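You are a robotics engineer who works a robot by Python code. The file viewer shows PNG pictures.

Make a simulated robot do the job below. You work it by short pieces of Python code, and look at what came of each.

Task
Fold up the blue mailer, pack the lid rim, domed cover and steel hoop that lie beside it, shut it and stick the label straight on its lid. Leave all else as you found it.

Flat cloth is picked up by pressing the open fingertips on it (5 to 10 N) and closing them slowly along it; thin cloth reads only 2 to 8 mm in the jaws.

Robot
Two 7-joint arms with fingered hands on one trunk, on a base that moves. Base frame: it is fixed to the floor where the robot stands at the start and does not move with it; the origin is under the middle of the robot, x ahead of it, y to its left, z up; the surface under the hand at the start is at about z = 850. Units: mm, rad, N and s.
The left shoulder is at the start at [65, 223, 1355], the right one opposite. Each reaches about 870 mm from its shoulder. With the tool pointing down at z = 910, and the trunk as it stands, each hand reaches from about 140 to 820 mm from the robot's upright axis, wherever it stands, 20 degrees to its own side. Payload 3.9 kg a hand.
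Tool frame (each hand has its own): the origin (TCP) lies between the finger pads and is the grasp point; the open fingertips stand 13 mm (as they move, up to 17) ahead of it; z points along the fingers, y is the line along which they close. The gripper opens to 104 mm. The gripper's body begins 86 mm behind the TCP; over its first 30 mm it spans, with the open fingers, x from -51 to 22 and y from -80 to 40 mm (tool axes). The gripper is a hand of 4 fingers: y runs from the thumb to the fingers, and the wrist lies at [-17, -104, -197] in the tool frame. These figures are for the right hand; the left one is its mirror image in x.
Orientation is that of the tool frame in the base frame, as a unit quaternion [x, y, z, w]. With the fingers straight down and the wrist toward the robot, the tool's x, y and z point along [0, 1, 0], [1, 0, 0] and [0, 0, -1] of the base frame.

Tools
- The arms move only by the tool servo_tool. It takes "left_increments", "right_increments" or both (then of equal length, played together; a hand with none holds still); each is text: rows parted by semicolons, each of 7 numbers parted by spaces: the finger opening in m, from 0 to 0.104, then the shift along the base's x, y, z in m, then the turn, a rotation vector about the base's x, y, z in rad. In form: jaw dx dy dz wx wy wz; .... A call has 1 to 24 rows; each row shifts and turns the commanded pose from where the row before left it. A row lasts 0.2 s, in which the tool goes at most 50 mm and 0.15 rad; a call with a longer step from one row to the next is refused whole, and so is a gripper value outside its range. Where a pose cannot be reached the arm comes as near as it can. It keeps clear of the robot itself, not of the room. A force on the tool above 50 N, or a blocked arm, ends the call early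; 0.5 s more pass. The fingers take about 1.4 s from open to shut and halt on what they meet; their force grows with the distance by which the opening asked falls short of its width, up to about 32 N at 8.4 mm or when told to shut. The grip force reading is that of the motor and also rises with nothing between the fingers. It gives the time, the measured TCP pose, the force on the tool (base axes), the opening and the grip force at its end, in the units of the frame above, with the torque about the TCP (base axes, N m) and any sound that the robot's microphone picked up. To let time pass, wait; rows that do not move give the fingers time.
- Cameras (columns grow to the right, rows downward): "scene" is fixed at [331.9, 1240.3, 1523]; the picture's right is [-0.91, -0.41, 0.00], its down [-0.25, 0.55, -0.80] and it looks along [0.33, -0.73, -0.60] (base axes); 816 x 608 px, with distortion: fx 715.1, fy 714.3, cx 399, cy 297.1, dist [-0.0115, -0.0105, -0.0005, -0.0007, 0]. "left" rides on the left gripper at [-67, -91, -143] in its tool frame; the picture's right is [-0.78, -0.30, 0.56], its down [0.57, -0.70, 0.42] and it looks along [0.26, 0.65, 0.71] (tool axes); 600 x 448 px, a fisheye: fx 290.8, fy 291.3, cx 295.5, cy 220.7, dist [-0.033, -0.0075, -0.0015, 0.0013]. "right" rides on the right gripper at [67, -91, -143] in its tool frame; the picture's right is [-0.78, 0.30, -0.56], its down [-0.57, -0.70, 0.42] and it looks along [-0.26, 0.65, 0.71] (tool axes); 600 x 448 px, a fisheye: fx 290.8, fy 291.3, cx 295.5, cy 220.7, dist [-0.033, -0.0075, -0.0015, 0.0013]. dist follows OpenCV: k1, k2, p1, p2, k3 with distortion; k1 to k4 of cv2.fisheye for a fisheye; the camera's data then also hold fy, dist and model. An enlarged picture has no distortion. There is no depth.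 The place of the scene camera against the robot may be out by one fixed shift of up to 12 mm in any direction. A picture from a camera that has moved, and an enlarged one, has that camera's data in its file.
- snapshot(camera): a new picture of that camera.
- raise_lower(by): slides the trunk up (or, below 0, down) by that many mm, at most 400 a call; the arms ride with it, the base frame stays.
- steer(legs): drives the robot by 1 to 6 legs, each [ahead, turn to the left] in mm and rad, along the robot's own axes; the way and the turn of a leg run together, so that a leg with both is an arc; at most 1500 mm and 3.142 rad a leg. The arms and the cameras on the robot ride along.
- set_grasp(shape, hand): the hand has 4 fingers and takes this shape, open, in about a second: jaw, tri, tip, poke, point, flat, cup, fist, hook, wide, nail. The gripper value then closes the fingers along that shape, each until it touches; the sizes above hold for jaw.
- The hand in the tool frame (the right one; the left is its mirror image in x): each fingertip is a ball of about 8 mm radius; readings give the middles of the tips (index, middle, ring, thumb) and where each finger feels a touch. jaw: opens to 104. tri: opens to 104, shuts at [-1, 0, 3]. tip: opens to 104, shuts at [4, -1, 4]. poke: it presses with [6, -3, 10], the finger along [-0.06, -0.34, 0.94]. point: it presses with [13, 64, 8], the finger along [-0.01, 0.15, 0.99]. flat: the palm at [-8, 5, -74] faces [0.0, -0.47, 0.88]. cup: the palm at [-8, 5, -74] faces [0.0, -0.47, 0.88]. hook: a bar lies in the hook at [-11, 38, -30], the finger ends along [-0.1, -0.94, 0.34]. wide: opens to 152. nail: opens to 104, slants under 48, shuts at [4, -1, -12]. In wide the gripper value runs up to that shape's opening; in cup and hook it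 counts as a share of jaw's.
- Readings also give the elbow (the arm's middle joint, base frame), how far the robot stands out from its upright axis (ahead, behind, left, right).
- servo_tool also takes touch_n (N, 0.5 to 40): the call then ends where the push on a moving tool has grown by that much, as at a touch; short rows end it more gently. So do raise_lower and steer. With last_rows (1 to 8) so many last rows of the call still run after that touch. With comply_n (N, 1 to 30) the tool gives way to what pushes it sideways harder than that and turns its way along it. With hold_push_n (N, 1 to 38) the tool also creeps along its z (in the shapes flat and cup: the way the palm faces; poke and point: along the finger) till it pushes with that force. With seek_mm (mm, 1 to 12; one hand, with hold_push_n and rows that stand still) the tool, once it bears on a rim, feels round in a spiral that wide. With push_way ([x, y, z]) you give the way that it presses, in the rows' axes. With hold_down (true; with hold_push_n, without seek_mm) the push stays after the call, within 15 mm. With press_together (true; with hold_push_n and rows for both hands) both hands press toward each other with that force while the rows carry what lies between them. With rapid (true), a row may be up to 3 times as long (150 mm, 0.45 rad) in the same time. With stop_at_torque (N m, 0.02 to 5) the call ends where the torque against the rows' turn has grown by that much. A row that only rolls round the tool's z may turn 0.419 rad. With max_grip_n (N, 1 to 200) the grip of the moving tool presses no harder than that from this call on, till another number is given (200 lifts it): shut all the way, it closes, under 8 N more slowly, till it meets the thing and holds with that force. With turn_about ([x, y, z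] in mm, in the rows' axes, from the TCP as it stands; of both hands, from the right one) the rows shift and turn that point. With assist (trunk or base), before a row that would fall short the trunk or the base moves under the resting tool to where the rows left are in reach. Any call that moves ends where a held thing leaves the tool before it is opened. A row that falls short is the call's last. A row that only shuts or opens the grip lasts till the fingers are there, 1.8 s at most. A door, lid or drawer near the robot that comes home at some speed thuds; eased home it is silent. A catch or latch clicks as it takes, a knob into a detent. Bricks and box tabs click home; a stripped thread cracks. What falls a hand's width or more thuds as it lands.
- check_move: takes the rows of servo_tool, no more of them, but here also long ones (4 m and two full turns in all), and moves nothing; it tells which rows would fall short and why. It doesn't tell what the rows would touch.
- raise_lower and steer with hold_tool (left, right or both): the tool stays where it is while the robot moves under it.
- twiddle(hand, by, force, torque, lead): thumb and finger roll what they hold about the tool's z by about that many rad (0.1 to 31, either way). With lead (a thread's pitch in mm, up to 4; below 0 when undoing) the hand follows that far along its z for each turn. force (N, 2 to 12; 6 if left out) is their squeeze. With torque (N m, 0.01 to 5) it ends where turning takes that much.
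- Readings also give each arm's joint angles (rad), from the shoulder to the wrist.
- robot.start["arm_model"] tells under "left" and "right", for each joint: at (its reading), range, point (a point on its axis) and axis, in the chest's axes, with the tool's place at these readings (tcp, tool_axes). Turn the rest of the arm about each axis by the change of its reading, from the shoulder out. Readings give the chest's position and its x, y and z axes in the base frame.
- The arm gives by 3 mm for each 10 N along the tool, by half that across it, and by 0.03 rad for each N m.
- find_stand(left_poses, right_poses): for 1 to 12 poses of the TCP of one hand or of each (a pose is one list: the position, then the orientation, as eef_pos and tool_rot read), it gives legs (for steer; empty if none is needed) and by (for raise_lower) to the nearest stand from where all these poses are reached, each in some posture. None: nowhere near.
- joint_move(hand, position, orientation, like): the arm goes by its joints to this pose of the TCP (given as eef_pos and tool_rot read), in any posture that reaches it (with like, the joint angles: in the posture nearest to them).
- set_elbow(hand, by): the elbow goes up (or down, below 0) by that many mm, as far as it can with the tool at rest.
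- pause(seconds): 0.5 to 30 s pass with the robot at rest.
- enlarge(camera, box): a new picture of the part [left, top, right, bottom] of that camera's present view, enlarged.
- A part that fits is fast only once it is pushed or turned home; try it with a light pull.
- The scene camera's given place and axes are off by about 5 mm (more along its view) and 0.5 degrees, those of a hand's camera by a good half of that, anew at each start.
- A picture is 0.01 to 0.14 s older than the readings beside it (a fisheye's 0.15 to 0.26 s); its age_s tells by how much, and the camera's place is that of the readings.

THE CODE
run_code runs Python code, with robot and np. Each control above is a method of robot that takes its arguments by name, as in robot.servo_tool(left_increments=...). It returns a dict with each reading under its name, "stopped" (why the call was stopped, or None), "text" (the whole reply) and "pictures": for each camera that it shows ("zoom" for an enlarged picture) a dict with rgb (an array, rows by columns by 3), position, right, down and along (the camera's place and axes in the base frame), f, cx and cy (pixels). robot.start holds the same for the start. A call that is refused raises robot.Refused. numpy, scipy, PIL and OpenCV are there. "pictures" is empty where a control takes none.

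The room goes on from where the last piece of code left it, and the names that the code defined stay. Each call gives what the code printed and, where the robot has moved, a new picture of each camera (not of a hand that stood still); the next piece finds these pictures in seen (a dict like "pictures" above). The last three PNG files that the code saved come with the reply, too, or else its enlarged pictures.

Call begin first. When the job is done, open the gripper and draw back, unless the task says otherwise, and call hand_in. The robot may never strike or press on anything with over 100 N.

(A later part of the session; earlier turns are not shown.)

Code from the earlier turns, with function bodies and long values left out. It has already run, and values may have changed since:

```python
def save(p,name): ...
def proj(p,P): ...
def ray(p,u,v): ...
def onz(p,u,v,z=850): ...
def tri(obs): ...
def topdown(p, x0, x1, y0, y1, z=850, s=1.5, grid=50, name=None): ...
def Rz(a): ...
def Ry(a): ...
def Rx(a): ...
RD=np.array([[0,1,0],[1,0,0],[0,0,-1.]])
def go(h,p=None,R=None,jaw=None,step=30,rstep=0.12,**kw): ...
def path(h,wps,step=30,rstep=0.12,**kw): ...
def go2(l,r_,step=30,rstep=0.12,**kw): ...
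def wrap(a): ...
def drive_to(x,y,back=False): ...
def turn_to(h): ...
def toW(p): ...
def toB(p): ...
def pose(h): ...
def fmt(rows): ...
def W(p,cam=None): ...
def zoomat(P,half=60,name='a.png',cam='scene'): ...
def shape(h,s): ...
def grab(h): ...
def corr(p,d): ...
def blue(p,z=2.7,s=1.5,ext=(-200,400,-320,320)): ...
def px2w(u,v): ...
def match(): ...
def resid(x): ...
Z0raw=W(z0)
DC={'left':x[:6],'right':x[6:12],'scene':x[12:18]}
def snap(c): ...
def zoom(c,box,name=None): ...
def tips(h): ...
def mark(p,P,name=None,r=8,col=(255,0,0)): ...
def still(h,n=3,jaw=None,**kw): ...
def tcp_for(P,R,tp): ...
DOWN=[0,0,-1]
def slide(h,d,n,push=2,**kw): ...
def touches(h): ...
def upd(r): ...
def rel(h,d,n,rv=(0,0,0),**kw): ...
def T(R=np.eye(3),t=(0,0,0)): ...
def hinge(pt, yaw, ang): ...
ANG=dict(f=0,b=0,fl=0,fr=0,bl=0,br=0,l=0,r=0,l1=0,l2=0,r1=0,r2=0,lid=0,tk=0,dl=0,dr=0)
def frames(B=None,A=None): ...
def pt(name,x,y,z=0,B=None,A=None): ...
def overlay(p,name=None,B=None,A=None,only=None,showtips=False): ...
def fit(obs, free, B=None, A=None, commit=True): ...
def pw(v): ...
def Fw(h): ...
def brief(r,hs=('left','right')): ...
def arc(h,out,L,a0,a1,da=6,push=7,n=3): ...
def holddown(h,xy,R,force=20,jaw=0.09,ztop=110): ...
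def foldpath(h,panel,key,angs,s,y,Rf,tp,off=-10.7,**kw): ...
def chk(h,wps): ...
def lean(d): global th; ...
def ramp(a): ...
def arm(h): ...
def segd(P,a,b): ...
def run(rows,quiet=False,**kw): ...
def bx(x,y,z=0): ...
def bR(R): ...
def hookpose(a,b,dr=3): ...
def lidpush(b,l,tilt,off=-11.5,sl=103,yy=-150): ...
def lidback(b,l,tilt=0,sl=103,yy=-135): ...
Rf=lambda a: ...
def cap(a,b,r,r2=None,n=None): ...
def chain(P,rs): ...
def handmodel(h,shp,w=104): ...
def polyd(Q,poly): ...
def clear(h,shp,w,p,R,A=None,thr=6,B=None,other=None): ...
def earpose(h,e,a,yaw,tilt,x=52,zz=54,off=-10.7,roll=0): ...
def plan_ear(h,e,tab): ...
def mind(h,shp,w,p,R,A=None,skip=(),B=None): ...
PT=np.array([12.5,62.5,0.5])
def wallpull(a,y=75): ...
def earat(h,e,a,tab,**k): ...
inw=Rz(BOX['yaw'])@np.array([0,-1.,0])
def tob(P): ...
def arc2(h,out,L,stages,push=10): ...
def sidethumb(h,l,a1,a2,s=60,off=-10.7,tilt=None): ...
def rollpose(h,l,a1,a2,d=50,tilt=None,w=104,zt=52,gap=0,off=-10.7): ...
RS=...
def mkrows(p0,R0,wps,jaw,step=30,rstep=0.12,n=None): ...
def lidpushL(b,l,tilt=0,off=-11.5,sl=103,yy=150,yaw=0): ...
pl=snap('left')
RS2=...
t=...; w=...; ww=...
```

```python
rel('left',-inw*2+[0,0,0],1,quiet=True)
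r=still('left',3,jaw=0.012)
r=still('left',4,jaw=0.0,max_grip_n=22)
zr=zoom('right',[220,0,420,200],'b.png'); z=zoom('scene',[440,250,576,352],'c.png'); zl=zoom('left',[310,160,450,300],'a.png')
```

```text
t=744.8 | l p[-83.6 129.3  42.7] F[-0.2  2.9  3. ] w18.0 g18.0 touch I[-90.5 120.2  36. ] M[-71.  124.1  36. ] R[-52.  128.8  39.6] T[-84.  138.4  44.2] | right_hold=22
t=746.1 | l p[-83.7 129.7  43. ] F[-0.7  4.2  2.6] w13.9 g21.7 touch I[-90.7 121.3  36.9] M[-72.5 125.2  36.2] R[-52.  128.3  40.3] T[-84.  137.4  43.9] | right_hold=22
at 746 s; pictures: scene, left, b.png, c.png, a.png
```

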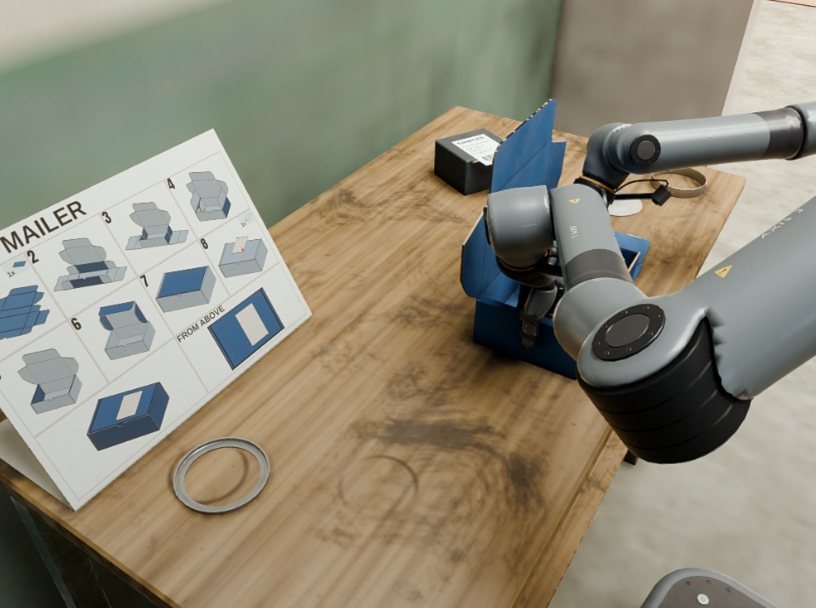

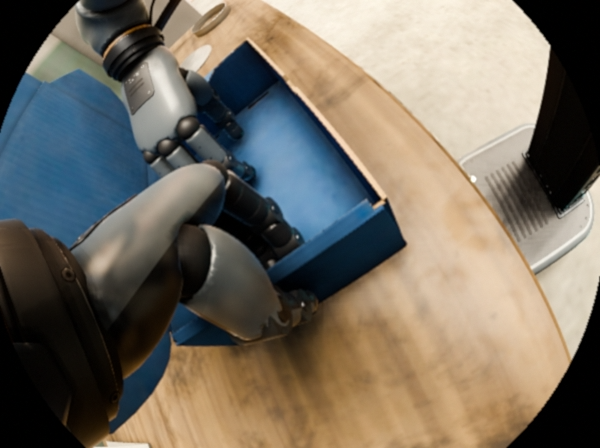

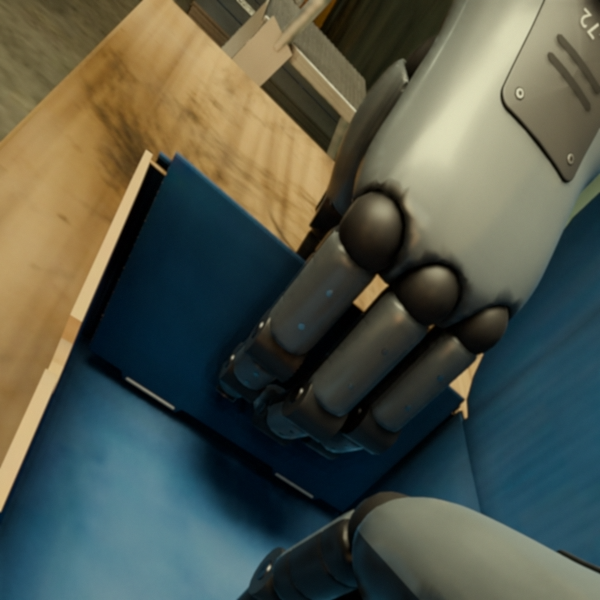

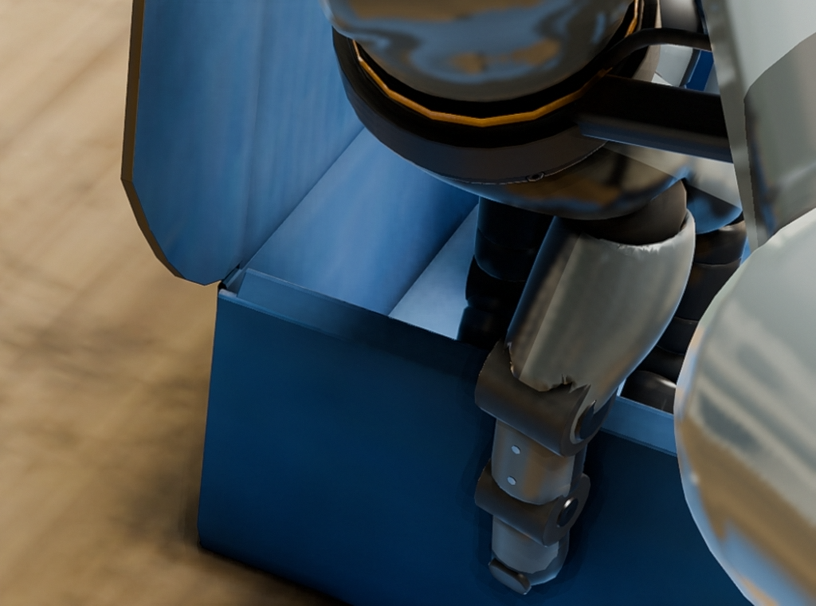

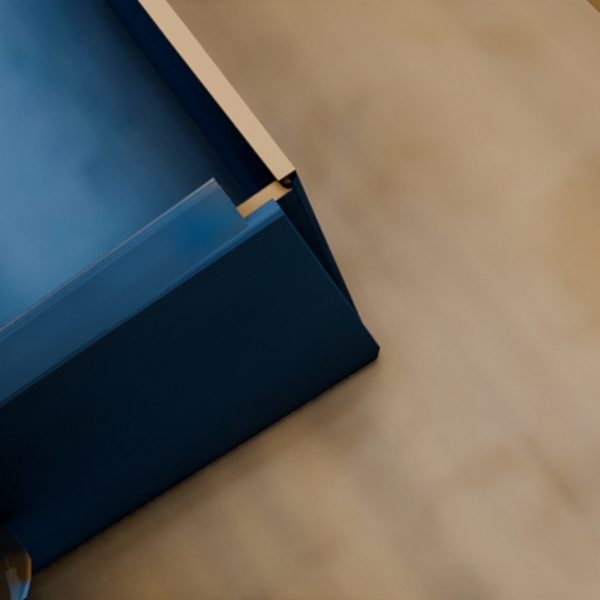

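```python
r=still('left',5,jaw=0.0,max_grip_n=200); print([tob(t) for t in touches('left')]); print([l for l in r['text'].split('\n') if 'sound' in l or 'click' in l])
zr=zoom('right',[230,60,350,180],'b.png')
```

```text
t=747.2 | l p[-82.4 129.6  41.9] F[-0.8  5.   2.8] w11.3 g31.5 touch I[-89.5 122.2  36.7] M[-70.2 126.3  36.3] R[-51.9 128.9  39.9] T[-83.2 137.3  42. ] | right_hold=22
[array([-14.2, 109.4,  36.7]), array([  5.5, 109.9,  36.3]), array([ 24. , 109.1,  39.9]), array([ -5.3, 123.1,  42. ])]
[]
at 747 s; pictures: scene, b.png
```

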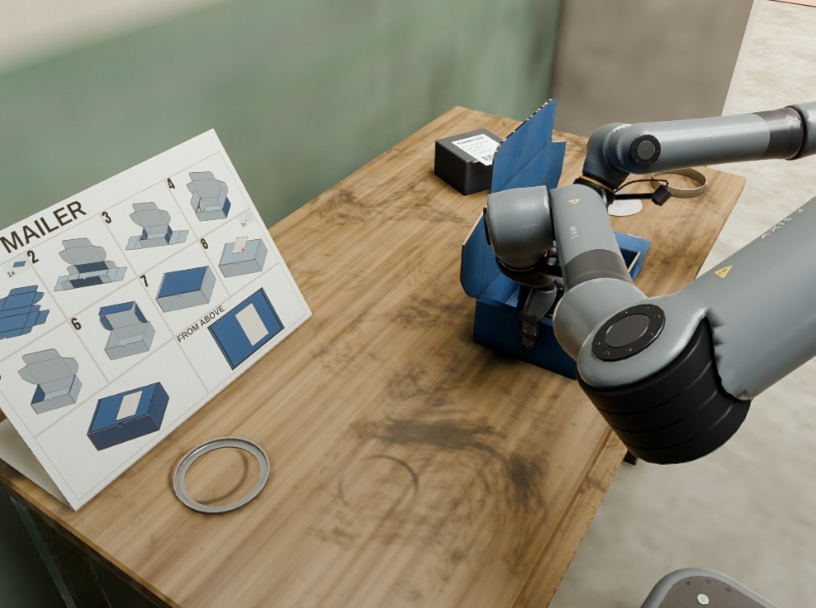

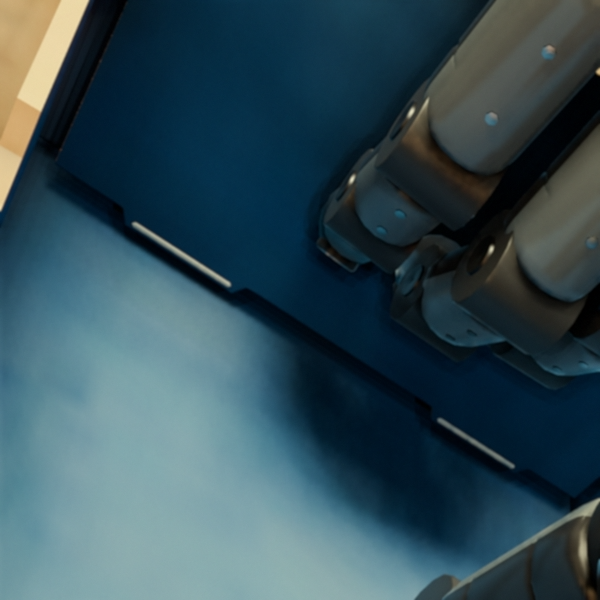

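```python
for uv in [(134,225),(228,284),(440,421),(513,466),(57,160),(243,289),(428,405)]:
    print(uv,[tob(onz(zr,*uv,z=zz)) for zz in (2.7,5,8)])
overlay(zr,'a.png',A={'l':90,'l1':90,'l2':90},only=['base','l2','f'])
# flat-blank reference: slot, creases, tab
z1=topdown(corr(Z0raw,DC['scene']),-80,80,90,290,z=2.7,s=5,grid=10,name='b.png')
```

```text
(134, 225) [array([-48.8, 112.3,   2.7]), array([-49.3, 108.9,   5. ]), array([-49.9, 104.4,   8. ])]
(228, 284) [array([-25.4, 112.6,   2.7]), array([-26.2, 109.2,   5. ]), array([-27.3, 104.7,   8. ])]
(440, 421) [array([ 34.9, 112. ,   2.7]), array([ 33.2, 108.6,   5. ]), array([ 31.1, 104.1,   8. ])]
(513, 466) [array([ 58.4, 112.5,   2.7]), array([ 56.4, 109.1,   5. ]), array([ 53.8, 104.7,   8. ])]
(57, 160) [array([-67.9, 117.1,   2.7]), array([-68.1, 113.6,   5. ]), array([-68.3, 109.1,   8. ])]
(243, 289) [array([-21.7, 114.1,   2.7]), array([-22.6, 110.6,   5. ]), array([-23.7, 106.2,   8. ])]
(428, 405) [array([ 31.1, 114.9,   2.7]), array([ 29.4, 111.5,   5. ]), array([ 27.3, 107. ,   8. ])]
at 747 s; pictures: a.png, b.png
```

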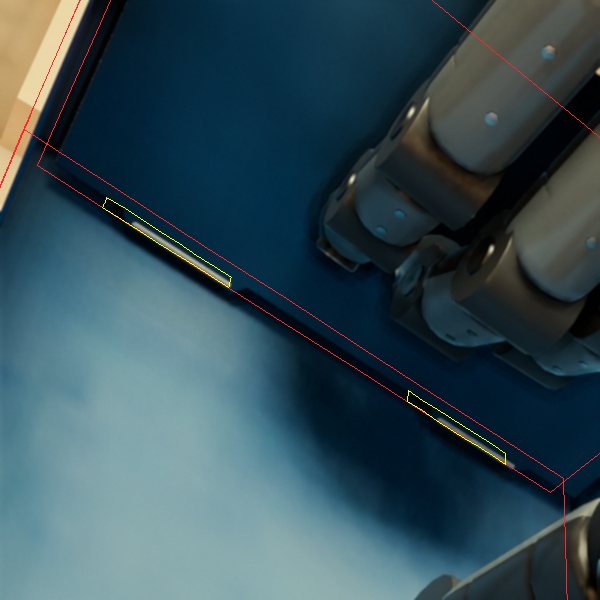

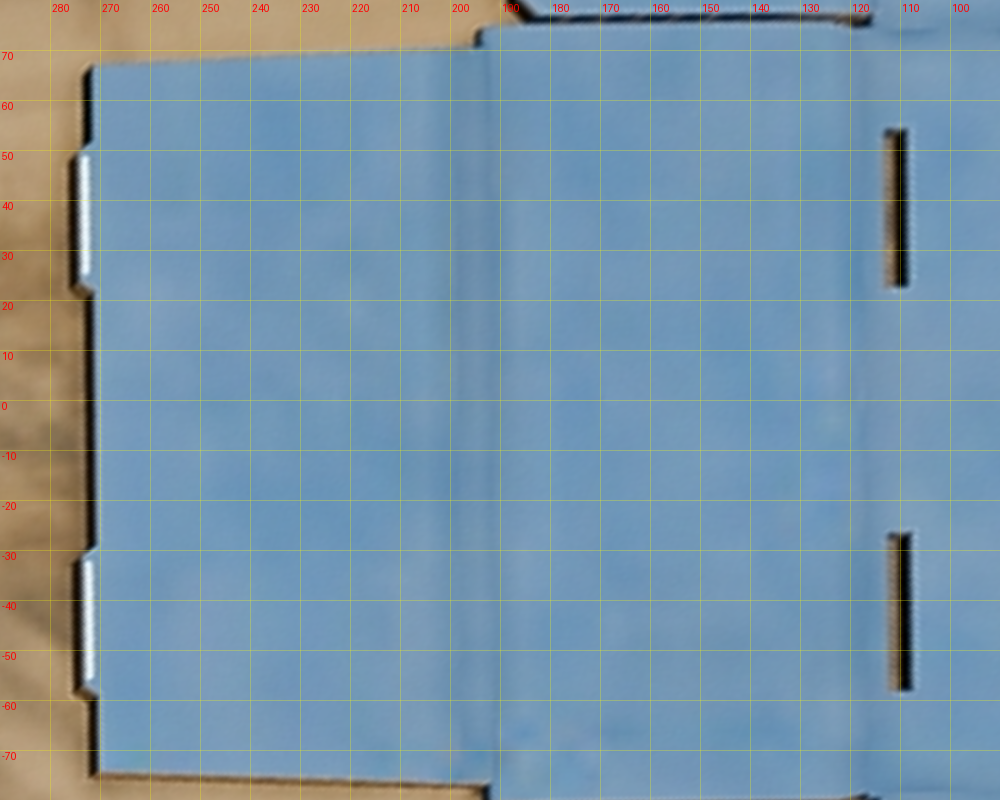

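```python
r=still('left',3,jaw=0.0,max_grip_n=6)
R_=bR(Rz(-90)@Ry(3)@RD)
r=go('left',bx(-2,116,24),R_,step=3,touch_n=12); print([tob(t) for t in touches('left') if t is not None])
r=still('left',4,jaw=0.0,max_grip_n=18)
r=still('left',5,jaw=0.0,max_grip_n=200); print([tob(t) for t in touches('left') if t is not None])
zr=zoom('right',[230,60,350,180],'b.png')
```

```text
t=748.3 | l p[-82.9 128.2  41.4] F[-0.5  4.1  3.2] w13.9 g7.3 touch I[-89.9 120.8  35.1] M[-71.2 123.2  35.5] R[-52.2 127.8  37.3] T[-84.5 137.5  42.3] | right_hold=22
t=750.0 | l p[-77.5 129.9  25.7] F[-1.2  1.2  5.1] w12.3 g6.0 touch I[-84.  122.7  20.5] M[-65.3 125.6  21.2] T[-78.2 137.8  23.5] | right_hold=22
[array([ -8.7, 108.9,  20.5]), array([ 10.2, 108.3,  21.2]), array([ -0.3, 122.7,  23.5])]
t=751.0 | l p[-78.1 132.6  24.7] F[-2.4  3.4  3.6] w10.9 g18.7 touch I[-85.3 125.8  20.2] M[-66.5 130.   21.2] R[-47.  133.2  23.9] T[-78.  139.   23.3] | right_hold=22
t=752.1 | l p[-79.  132.9  24.7] F[-3.3  5.6  3.6] w8.6 g31.1 touch I[-86.1 128.3  21.4] M[-67.4 131.4  22.6] R[-48.7 135.4  24.6] T[-79.  137.8  23.6] | right_hold=22
[array([ -9.8, 114.8,  21.4]), array([  9.1, 114.4,  22.6]), array([ 28.3, 114.8,  24.6]), array([ -1. , 122.8,  23.6])]
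at 752 s; pictures: scene, left, b.png
```

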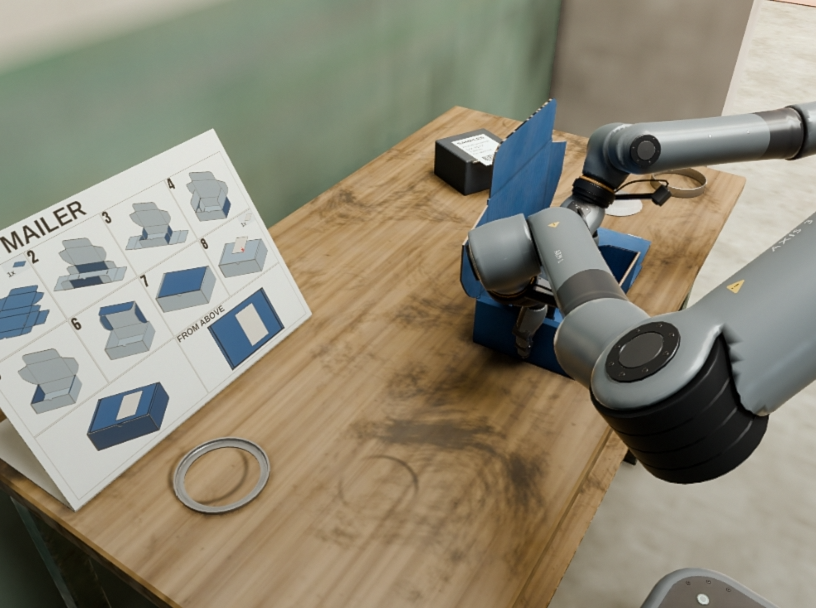

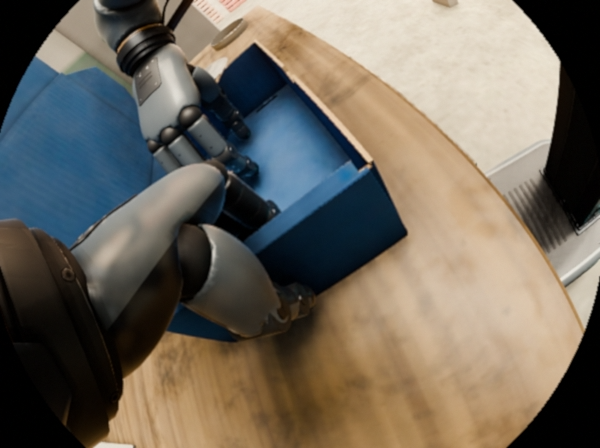

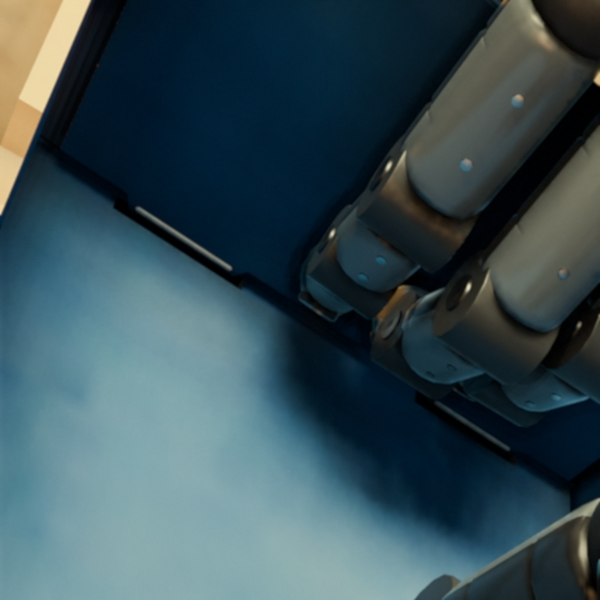

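```python
r=rel('left',[0,0,-6],6,touch_n=24); print([l for l in r['text'].split('\n') if 'sound' in l or 'click' in l])
r=still('left',3)
zr=zoom('right',[230,60,350,180],'b.png')
```

```text
t=753.8 | l p[-78.6 133.3  23.2] F[-6.   9.  14.6] w8.7 g32.3 touch I[-84.8 128.6  19.4] M[-67.1 130.9  21.9] R[-47.6 135.   23.2] T[-78.5 138.2  22. ] | right_hold=22
[]
t=754.5 | l p[-78.5 133.5  23.1] F[-6.   9.1 15.1] w8.5 g32.4 touch I[-85.6 128.1  20.3] M[-66.6 131.5  20.9] R[-48.2 134.6  23.1] T[-78.4 139.2  22.8] | right_hold=22
at 755 s; pictures: scene, b.png
```

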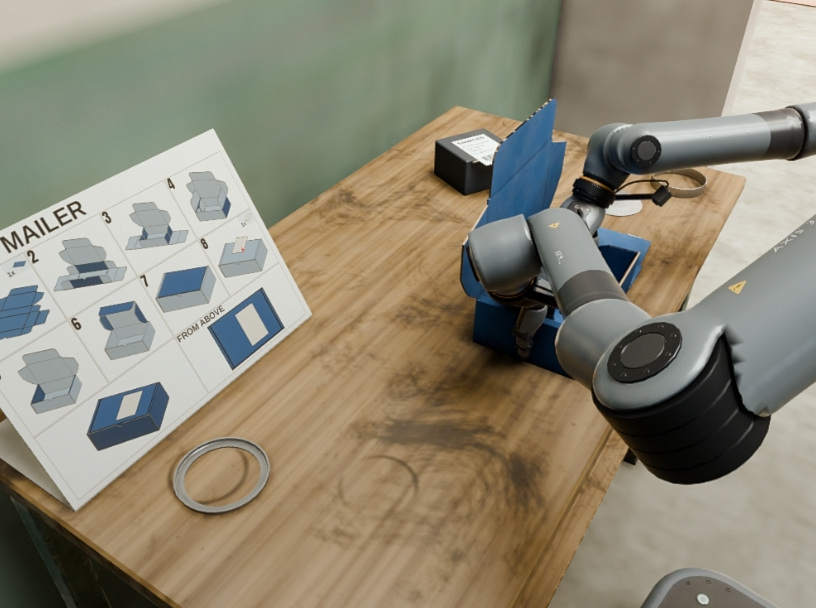

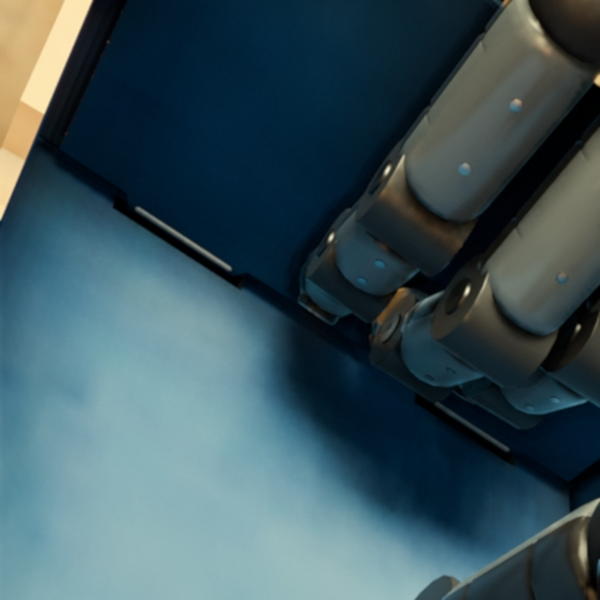

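```python
print(RS, RS2)
print(pose('left'), pose('right'))
```

```text
[{'l': 54, 'a1': 30, 'a2': 0, 'd': 52, 'tilt': -42, 'w': 90, 'off': -22}, {'l': 62, 'a1': 38, 'a2': 5, 'd': 52, 'tilt': -42, 'w': 90}, {'l': 75, 'a1': 45, 'a2': 8, 'd': 52, 'tilt': -42, 'w': 90}, {'l': 88, 'a1': 50, 'a2': 9, 'd': 52, 'tilt': -40, 'w': 90}, {'l': 90, 'a1': 66, 'a2': 10, 'd': 50, 'tilt': -36, 'w': 80}, {'l': 90, 'a1': 82, 'a2': 12, 'd': 48, 'gap': 4}, {'l': 90, 'a1': 90, 'a2': 22, 'd': 47, 'gap': 1}, {'l': 90, 'a1': 90, 'a2': 38, 'd': 45}, {'l': 90, 'a1': 90, 'a2': 54, 'd': 44, 'zt': 46}, {'l': 90, 'a1': 90, 'a2': 70, 'd': 44, 'zt': 40}, {'l': 90, 'a1': 90, 'a2': 88, 'd': 44, 'zt': 36}] [{'l': 90, 'a1': 60, 'a2': 25, 'd': 43, 'gap': 1}, {'l': 90, 'a1': 65, 'a2': 40, 'd': 44, 'gap': 1}, {'l': 90, 'a1': 72, 'a2': 50, 'd': 44, 'gap': 0.5}, {'l': 90, 'a1': 80, 'a2': 58, 'd': 44, 'zt': 48}, {'l': 90, 'a1': 85, 'a2': 66, 'd': 44, 'zt': 44}]
(array([-78.5, 133.5,  23.1]), array([[ 1. ,  0.2, -0. ],
       [ 0.2, -1. ,  0.1],
       [ 0. , -0.1, -1. ]])) (array([-38.9, -28.9,  16.3]), array([[-1. ,  0.1,  0. ],
       [ 0.1,  1. , -0. ],
       [-0. , -0. , -1. ]]))
at 755 s; pictures: none, as the robot has not moved
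```

```python
ANG.update(l=90,l1=90,l2=90)
p=snap('right'); save(p,'a.png')
zoomat(bx(0,113,5),half=110,name='b.png',cam='right')
p=snap('left'); save(p,'c.png')
```

```text
at 755 s; pictures: a.png, b.png, c.png
```

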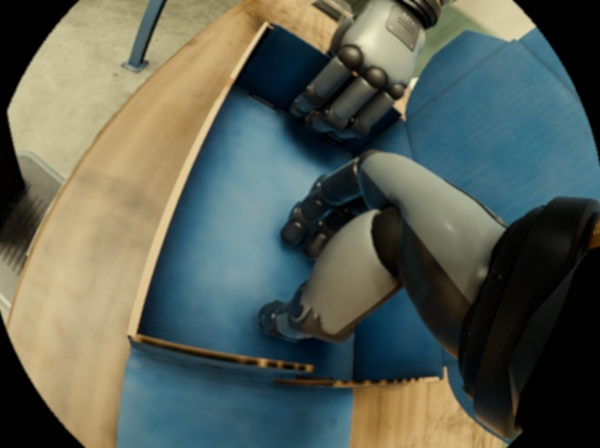

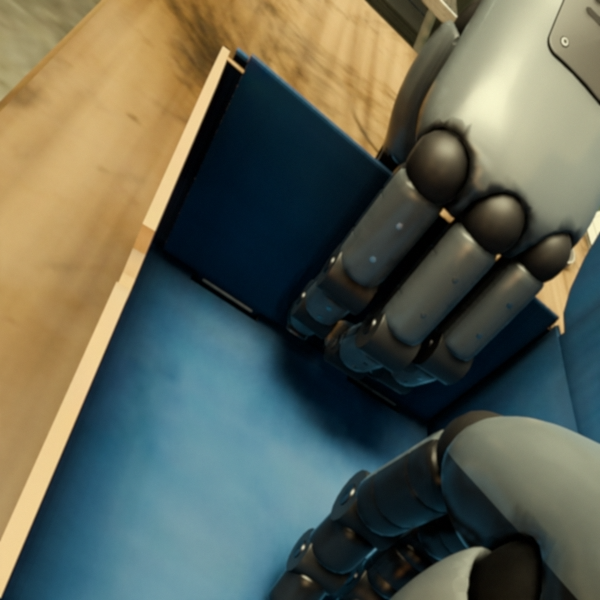

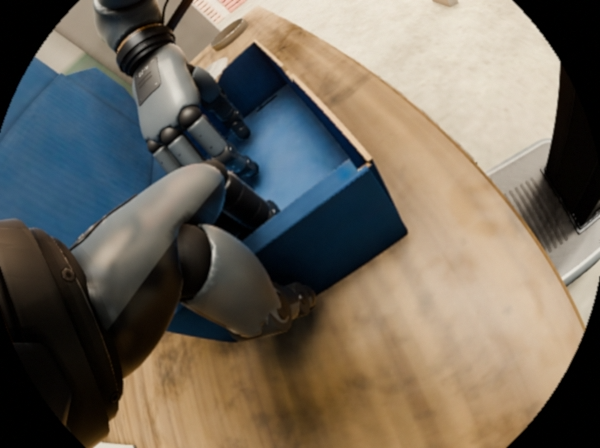

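```python
z=zoomat(bx(-38,113,3),half=35,name='a.png',cam='right')
I=overlay(z,'b.png',only=['base','l','l1','l2'])
z2=zoomat(bx(42,113,3),half=35,name='c.png',cam='right')
print(z['position'], tob(z['position']))
```

```text
[-113.  -118.1  161.2] [ -81.9 -122.4  161.2]
at 755 s; pictures: a.png, b.png, c.png
```

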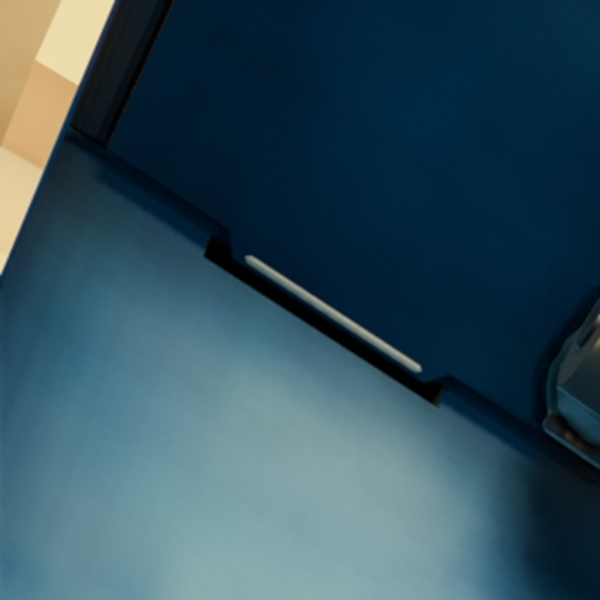

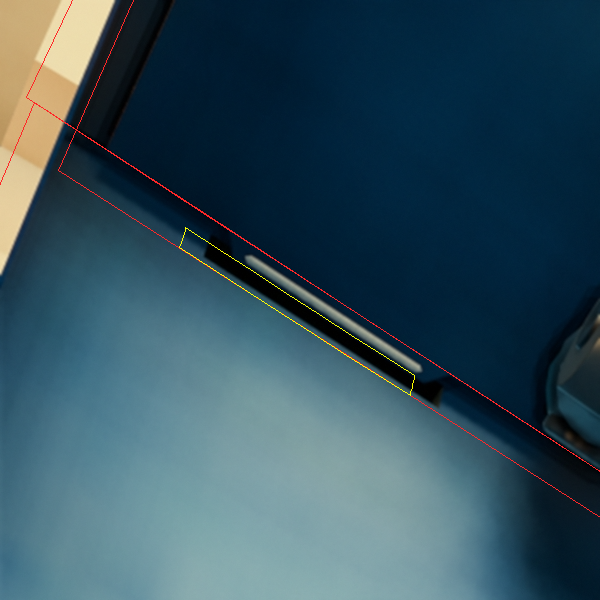

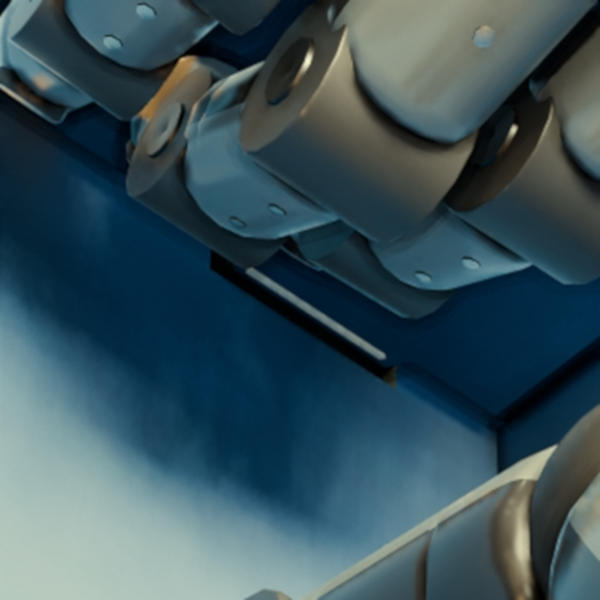

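```python
r=still('left',2)
r=rel('left',[0,0,3],2)
r=still('left',5,jaw=0.012)
z=zoomat(bx(-38,113,3),half=35,name='a.png',cam='right')
r=still('left',5,jaw=0.018)
z=zoomat(bx(-38,113,3),half=35,name='b.png',cam='right')
print(tips('left'))
```

```text
t=755.0 | l p[-78.5 133.5  23.1] F[-6.1  8.9 14.6] w8.5 g32.0 touch I[-85.4 127.9  20.2] M[-67.1 132.1  20.7] R[-48.7 135.2  23. ] T[-78.4 138.6  22.3] | right_hold=22
t=755.6 | l p[-78.6 133.4  23.5] F[-3.1  7.5  7.5] w8.6 g31.7 touch I[-85.8 128.4  20.5] M[-66.3 131.4  21.7] R[-48.4 135.3  23.7] T[-79.  139.1  22.8] | right_hold=22
t=758.4 | l p[-79.  132.8  24.7] F[-0.3  0.4  0.3] w15.8 g14.8 touch I[-86.2 126.1  20.4] R[-48.5 134.2  24.1] T[-78.6 137.5  24.3] | right_hold=22
t=759.7 | l p[-79.  132.7  25. ] F[ 0.4 -0.2  0.5] w18.7 g0.0 touch I[-85.6 125.3  19.9] R[-46.9 131.7  23.5] | right_hold=22
[[-84.8 117.9  21.6]
 [-65.4 119.4  21.5]
 [-45.7 126.1  23.5]
 [-81.3 145.9  24.9]]
at 760 s; pictures: scene, left, a.png, b.png
```

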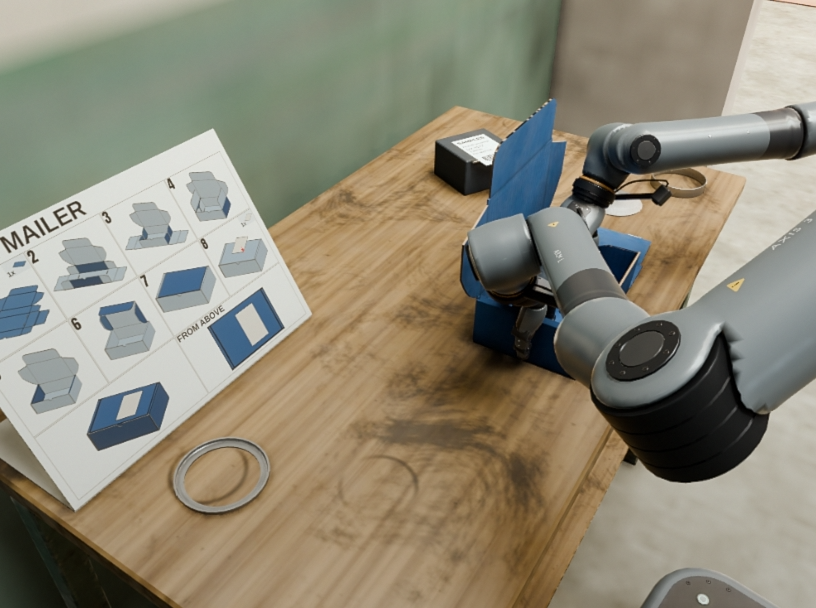

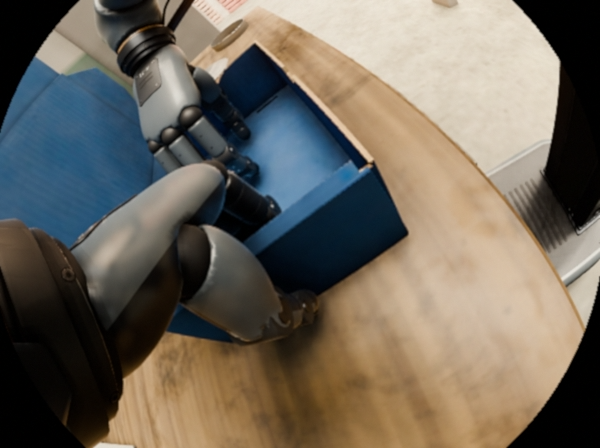

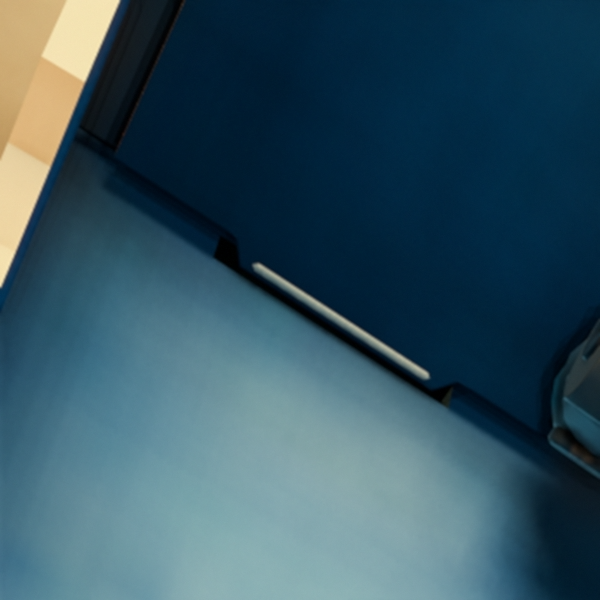

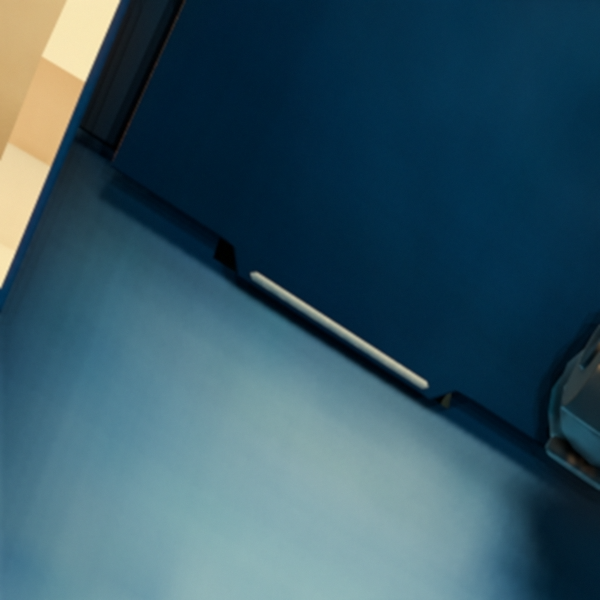

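```python
z=zoomat(bx(-72,116,72),half=40,name='a.png',cam='left')
z2=zoomat(bx(-72,116,72),half=30,name='b.png',cam='right')
z3=zoomat(bx(72,116,72),half=30,name='c.png',cam='right')
```

```text
at 760 s; pictures: a.png, b.png, c.png
```

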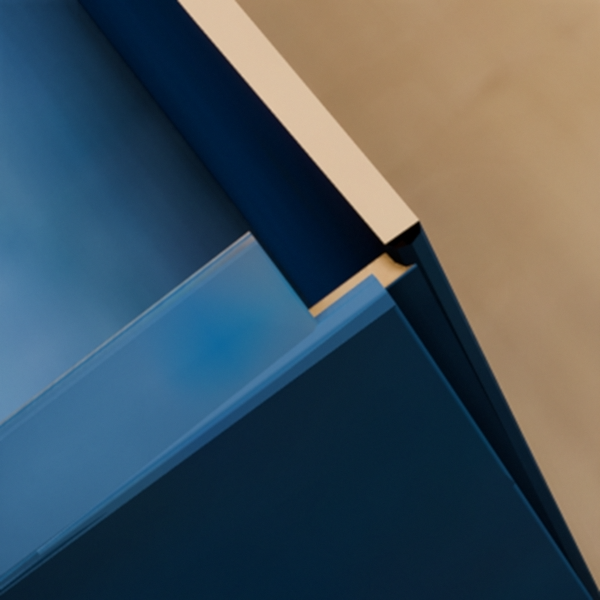

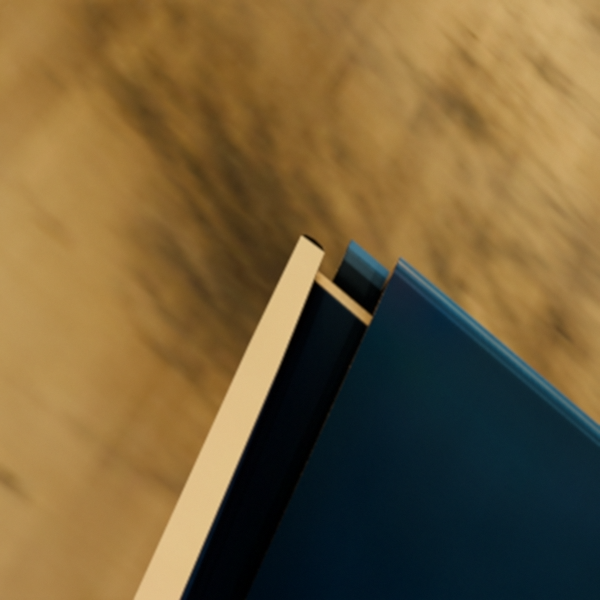

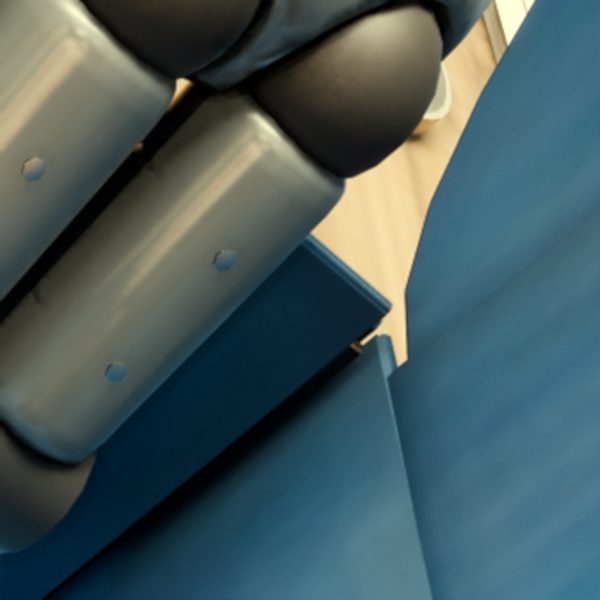

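```python
print(PT)
pl,Rl=pose('left')
for yaw in (20,35,50,65):
  for tilt in (0,-10,-20):
    R=bR(Rz(yaw)@Ry(tilt)@RD); p=tcp_for(bx(-50,114,85),R,PT)
    print(yaw,tilt,clear('right','point',104,p,R,thr=10,other=('left','jaw',10,pl,Rl)))
```

```text
[12.5 62.5  0.5]
20 0 I-fl 3, I-l 3, I-l1 -1, I-l2 2
20 -10 I-fl 3, I-l 3, I-l1 -1, I-l2 2
20 -20 I-fl 3, I-l 3, I-l1 -1, I-l2 2
35 0 I-fl 3, I-l 3, I-l1 -1, I-l2 2
35 -10 I-fl 3, I-l 3, I-l1 -1, I-l2 2
35 -20 I-fl 3, I-l 3, I-l1 -1, I-l2 2, M-f 10, R-f 6
50 0 I-fl 3, I-l 3, I-l1 -1, I-l2 2, R-opalm 15, R-oI 16
50 -10 I-fl 3, I-l 3, I-l1 -1, I-l2 2, R-opalm 18
50 -20 I-fl 3, I-l 3, I-l1 -1, I-l2 2, M-f 7, T-f 8
65 0 I-fl 3, I-l 3, I-l1 -1, I-l2 2, M-opalm 11, M-oI 12, R-opalm 4, R-oI 5, R-oM 18
65 -10 I-fl 3, I-l 3, I-l1 -1, I-l2 2, M-opalm 13, M-oI 14, R-opalm 6, R-oI 7
65 -20 I-fl 3, I-l 3, I-l1 -1, I-l2 2, M-opalm 15, M-oI 16, R-opalm 9, R-oI 10, T-f 3
at 760 s; pictures: none, as the robot has not moved
```

```python
r=still('left',4,jaw=0.0,max_grip_n=22)
p0,R0=pose('right')
r=go('right',p0+[0,0,12],R0,step=6)
r=go('right',bx(-30,-40,135),bR(Rz(60)@RD))
if not r['stopped']:
    shape('right','point')
    Rp=bR(Rz(30)@RD); pp=tcp_for(bx(-50,113,115),Rp,PT)
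    chk('right',[(pp+[0,0,20],Rp),(pp,Rp),(pp-[0,0,35],Rp)])
    r=go('right',pp+[0,0,15],Rp)
    r=go('right',pp,Rp)
    print(tips('right'),tob(tips('right')[0]))
```

```text
t=761.0 | l p[-79.1 134.1  22.8] F[ 0.  -0.   0.6] w10.2 g22.1 touch I[-85.8 126.8  19.9] M[-67.4 130.3  18.2] R[-48.5 133.9  22.3] T[-78.6 137.5  21.4] | right_hold=22
t=762.4 STOP:stopped in row 2 (right hand): the held thing left the tool; the commanded pose is now the measured  | r p[-40.9 -33.1  16.7] F[-0.6 -0.4  0.5] w43.8 g0.0
t=763.9 | r p[-77.8 -28.3 134.4] F[-0.1  0.5  0.5] w43.8 g0.1
right point [[12.8, 64.0, -1.1], [-11.2, -7.6, -53.9], [-29.6, -10.9, -55.0], [21.1, 33.4, -26.4]] 96.1 None
every row is in reach
right fingertips at the last pose, as now bent (base frame): [[440.0, 474.0, 932.0], [384.0, 424.0, 985.0], [388.0, 405.0, 986.0], [408.0, 469.0, 958.0]]
t=767.1 | r p[-163.4   69.5  131.2] F[ 0.5 -0.   0.4] w96.1 g0.0
t=767.7 | r p[-165.3   67.7  113.9] F[ 0.8  0.2 -0.2] w96.1 g0.1
[[-126.1  117.8  113.7]
 [-163.7   55.   169.7]
 [-153.2   37.8  175.4]
 [-154.5  101.7  140.3]] [-51.  111.9 113.7]
at 768 s; pictures: scene, right, left
```

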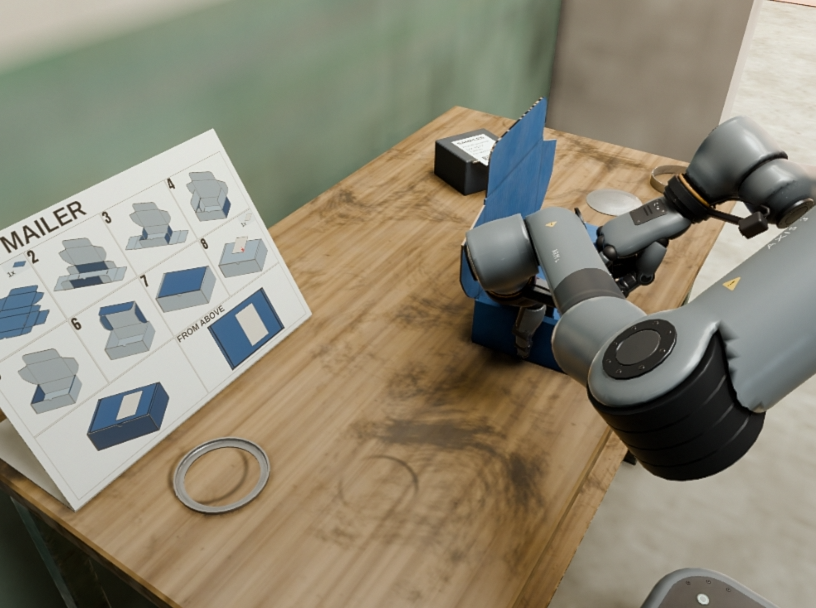

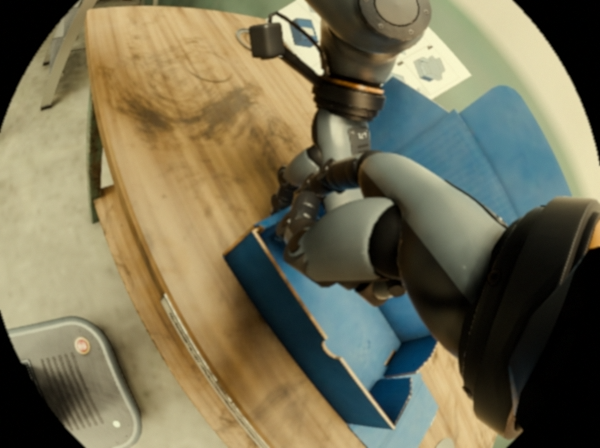

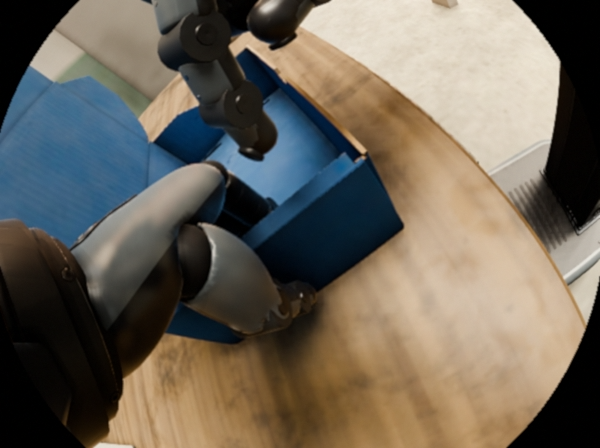

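```python
zl=zoomat(bx(-60,116,76),half=60,name='a.png',cam='left')
zr=zoomat(bx(-60,116,76),half=50,name='b.png',cam='right')
```

```text
at 768 s; pictures: a.png, b.png
```

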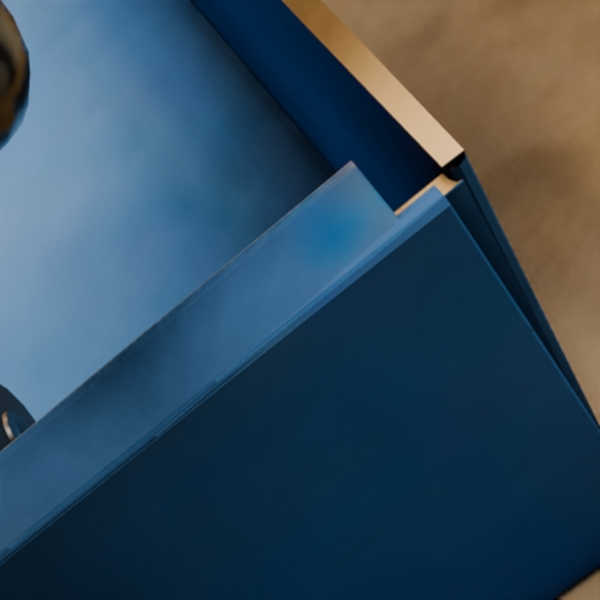

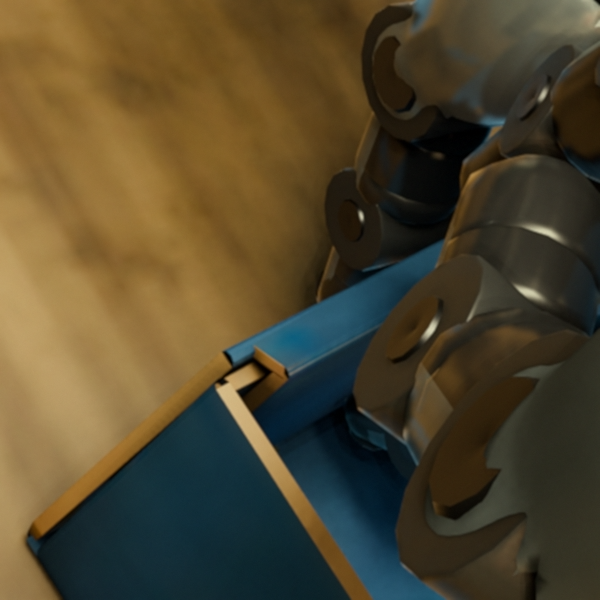

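```python
for a,b in (((351,162),(287,375)),((395,214),(255,347)),((447,200),(226,352))):
    X,e=tri([(zl,*a),(zr,*b)]); print(X,tob(X),e)
```

```text
[-146.3  109.9   78.3] [-72.4 107.9  78.3] [0.0915011700017028, 0.09150117000168596]
[-147.7  115.7   75.7] [-72.6 113.8  75.7] [0.1927422625130447, 0.1927422625130235]
[-152.   116.3   74.7] [-76.8 115.2  74.7] [0.41562903790132205, 0.4156290379013187]
at 768 s; pictures: none, as the robot has not moved
```

```python
PTr=np.array([12.8,64,-1.1])
r=go('right',tcp_for(bx(-48,110,92),Rp,PTr),Rp,step=10)
r=go('right',tcp_for(bx(-48,110,80),Rp,PTr),Rp,step=2,touch_n=4)
print(tob(tips('right')[0]))
for F in (12,22,32):
    r=still('right',6,hold_push_n=F,push_way=DOWN)
    print(F,tob(tips('right')[0]))
    if r['stopped']: break
zl=zoomat(bx(-60,116,76),half=60,name='a.png',cam='left')
zr=zoomat(bx(-60,116,76),half=50,name='b.png',cam='right')
```

```text
t=768.6 | r p[-162.2   67.1   92.8] F[0.4 1.4 0.1] w96.1 g0.0
t=770.4 STOP:stopped in row 6 (right hand): the force on the tool changed by as much as was asked; the commanded  | r p[-163.4   66.2   86.6] F[ 0.3 -1.2  1.9] w0.1 g0.0 touch I[-124.4  118.9   81.1]
[-49.3 112.1  88. ]
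t=771.9 | r p[-162.7   66.2   84.8] F[-2.2 -2.8  8.5] w95.8 g0.1 touch I[-117.5  120.4   81.2]
12 [-48.4 111.8  87.2]
t=773.5 | r p[-162.6   68.    80.3] F[-5.5 -3.9 18.5] w0.2 g0.0 touch I[-119.4  123.3   80.8]
22 [-46.7 112.6  85.6]
t=775.2 | r p[-162.6   70.    77.6] F[-7.4 -4.  27.8] w0.2 g0.0 touch I[-117.4  125.7   79.8]
32 [-48.  115.6  85. ]
at 776 s; pictures: scene, right, a.png, b.png
```

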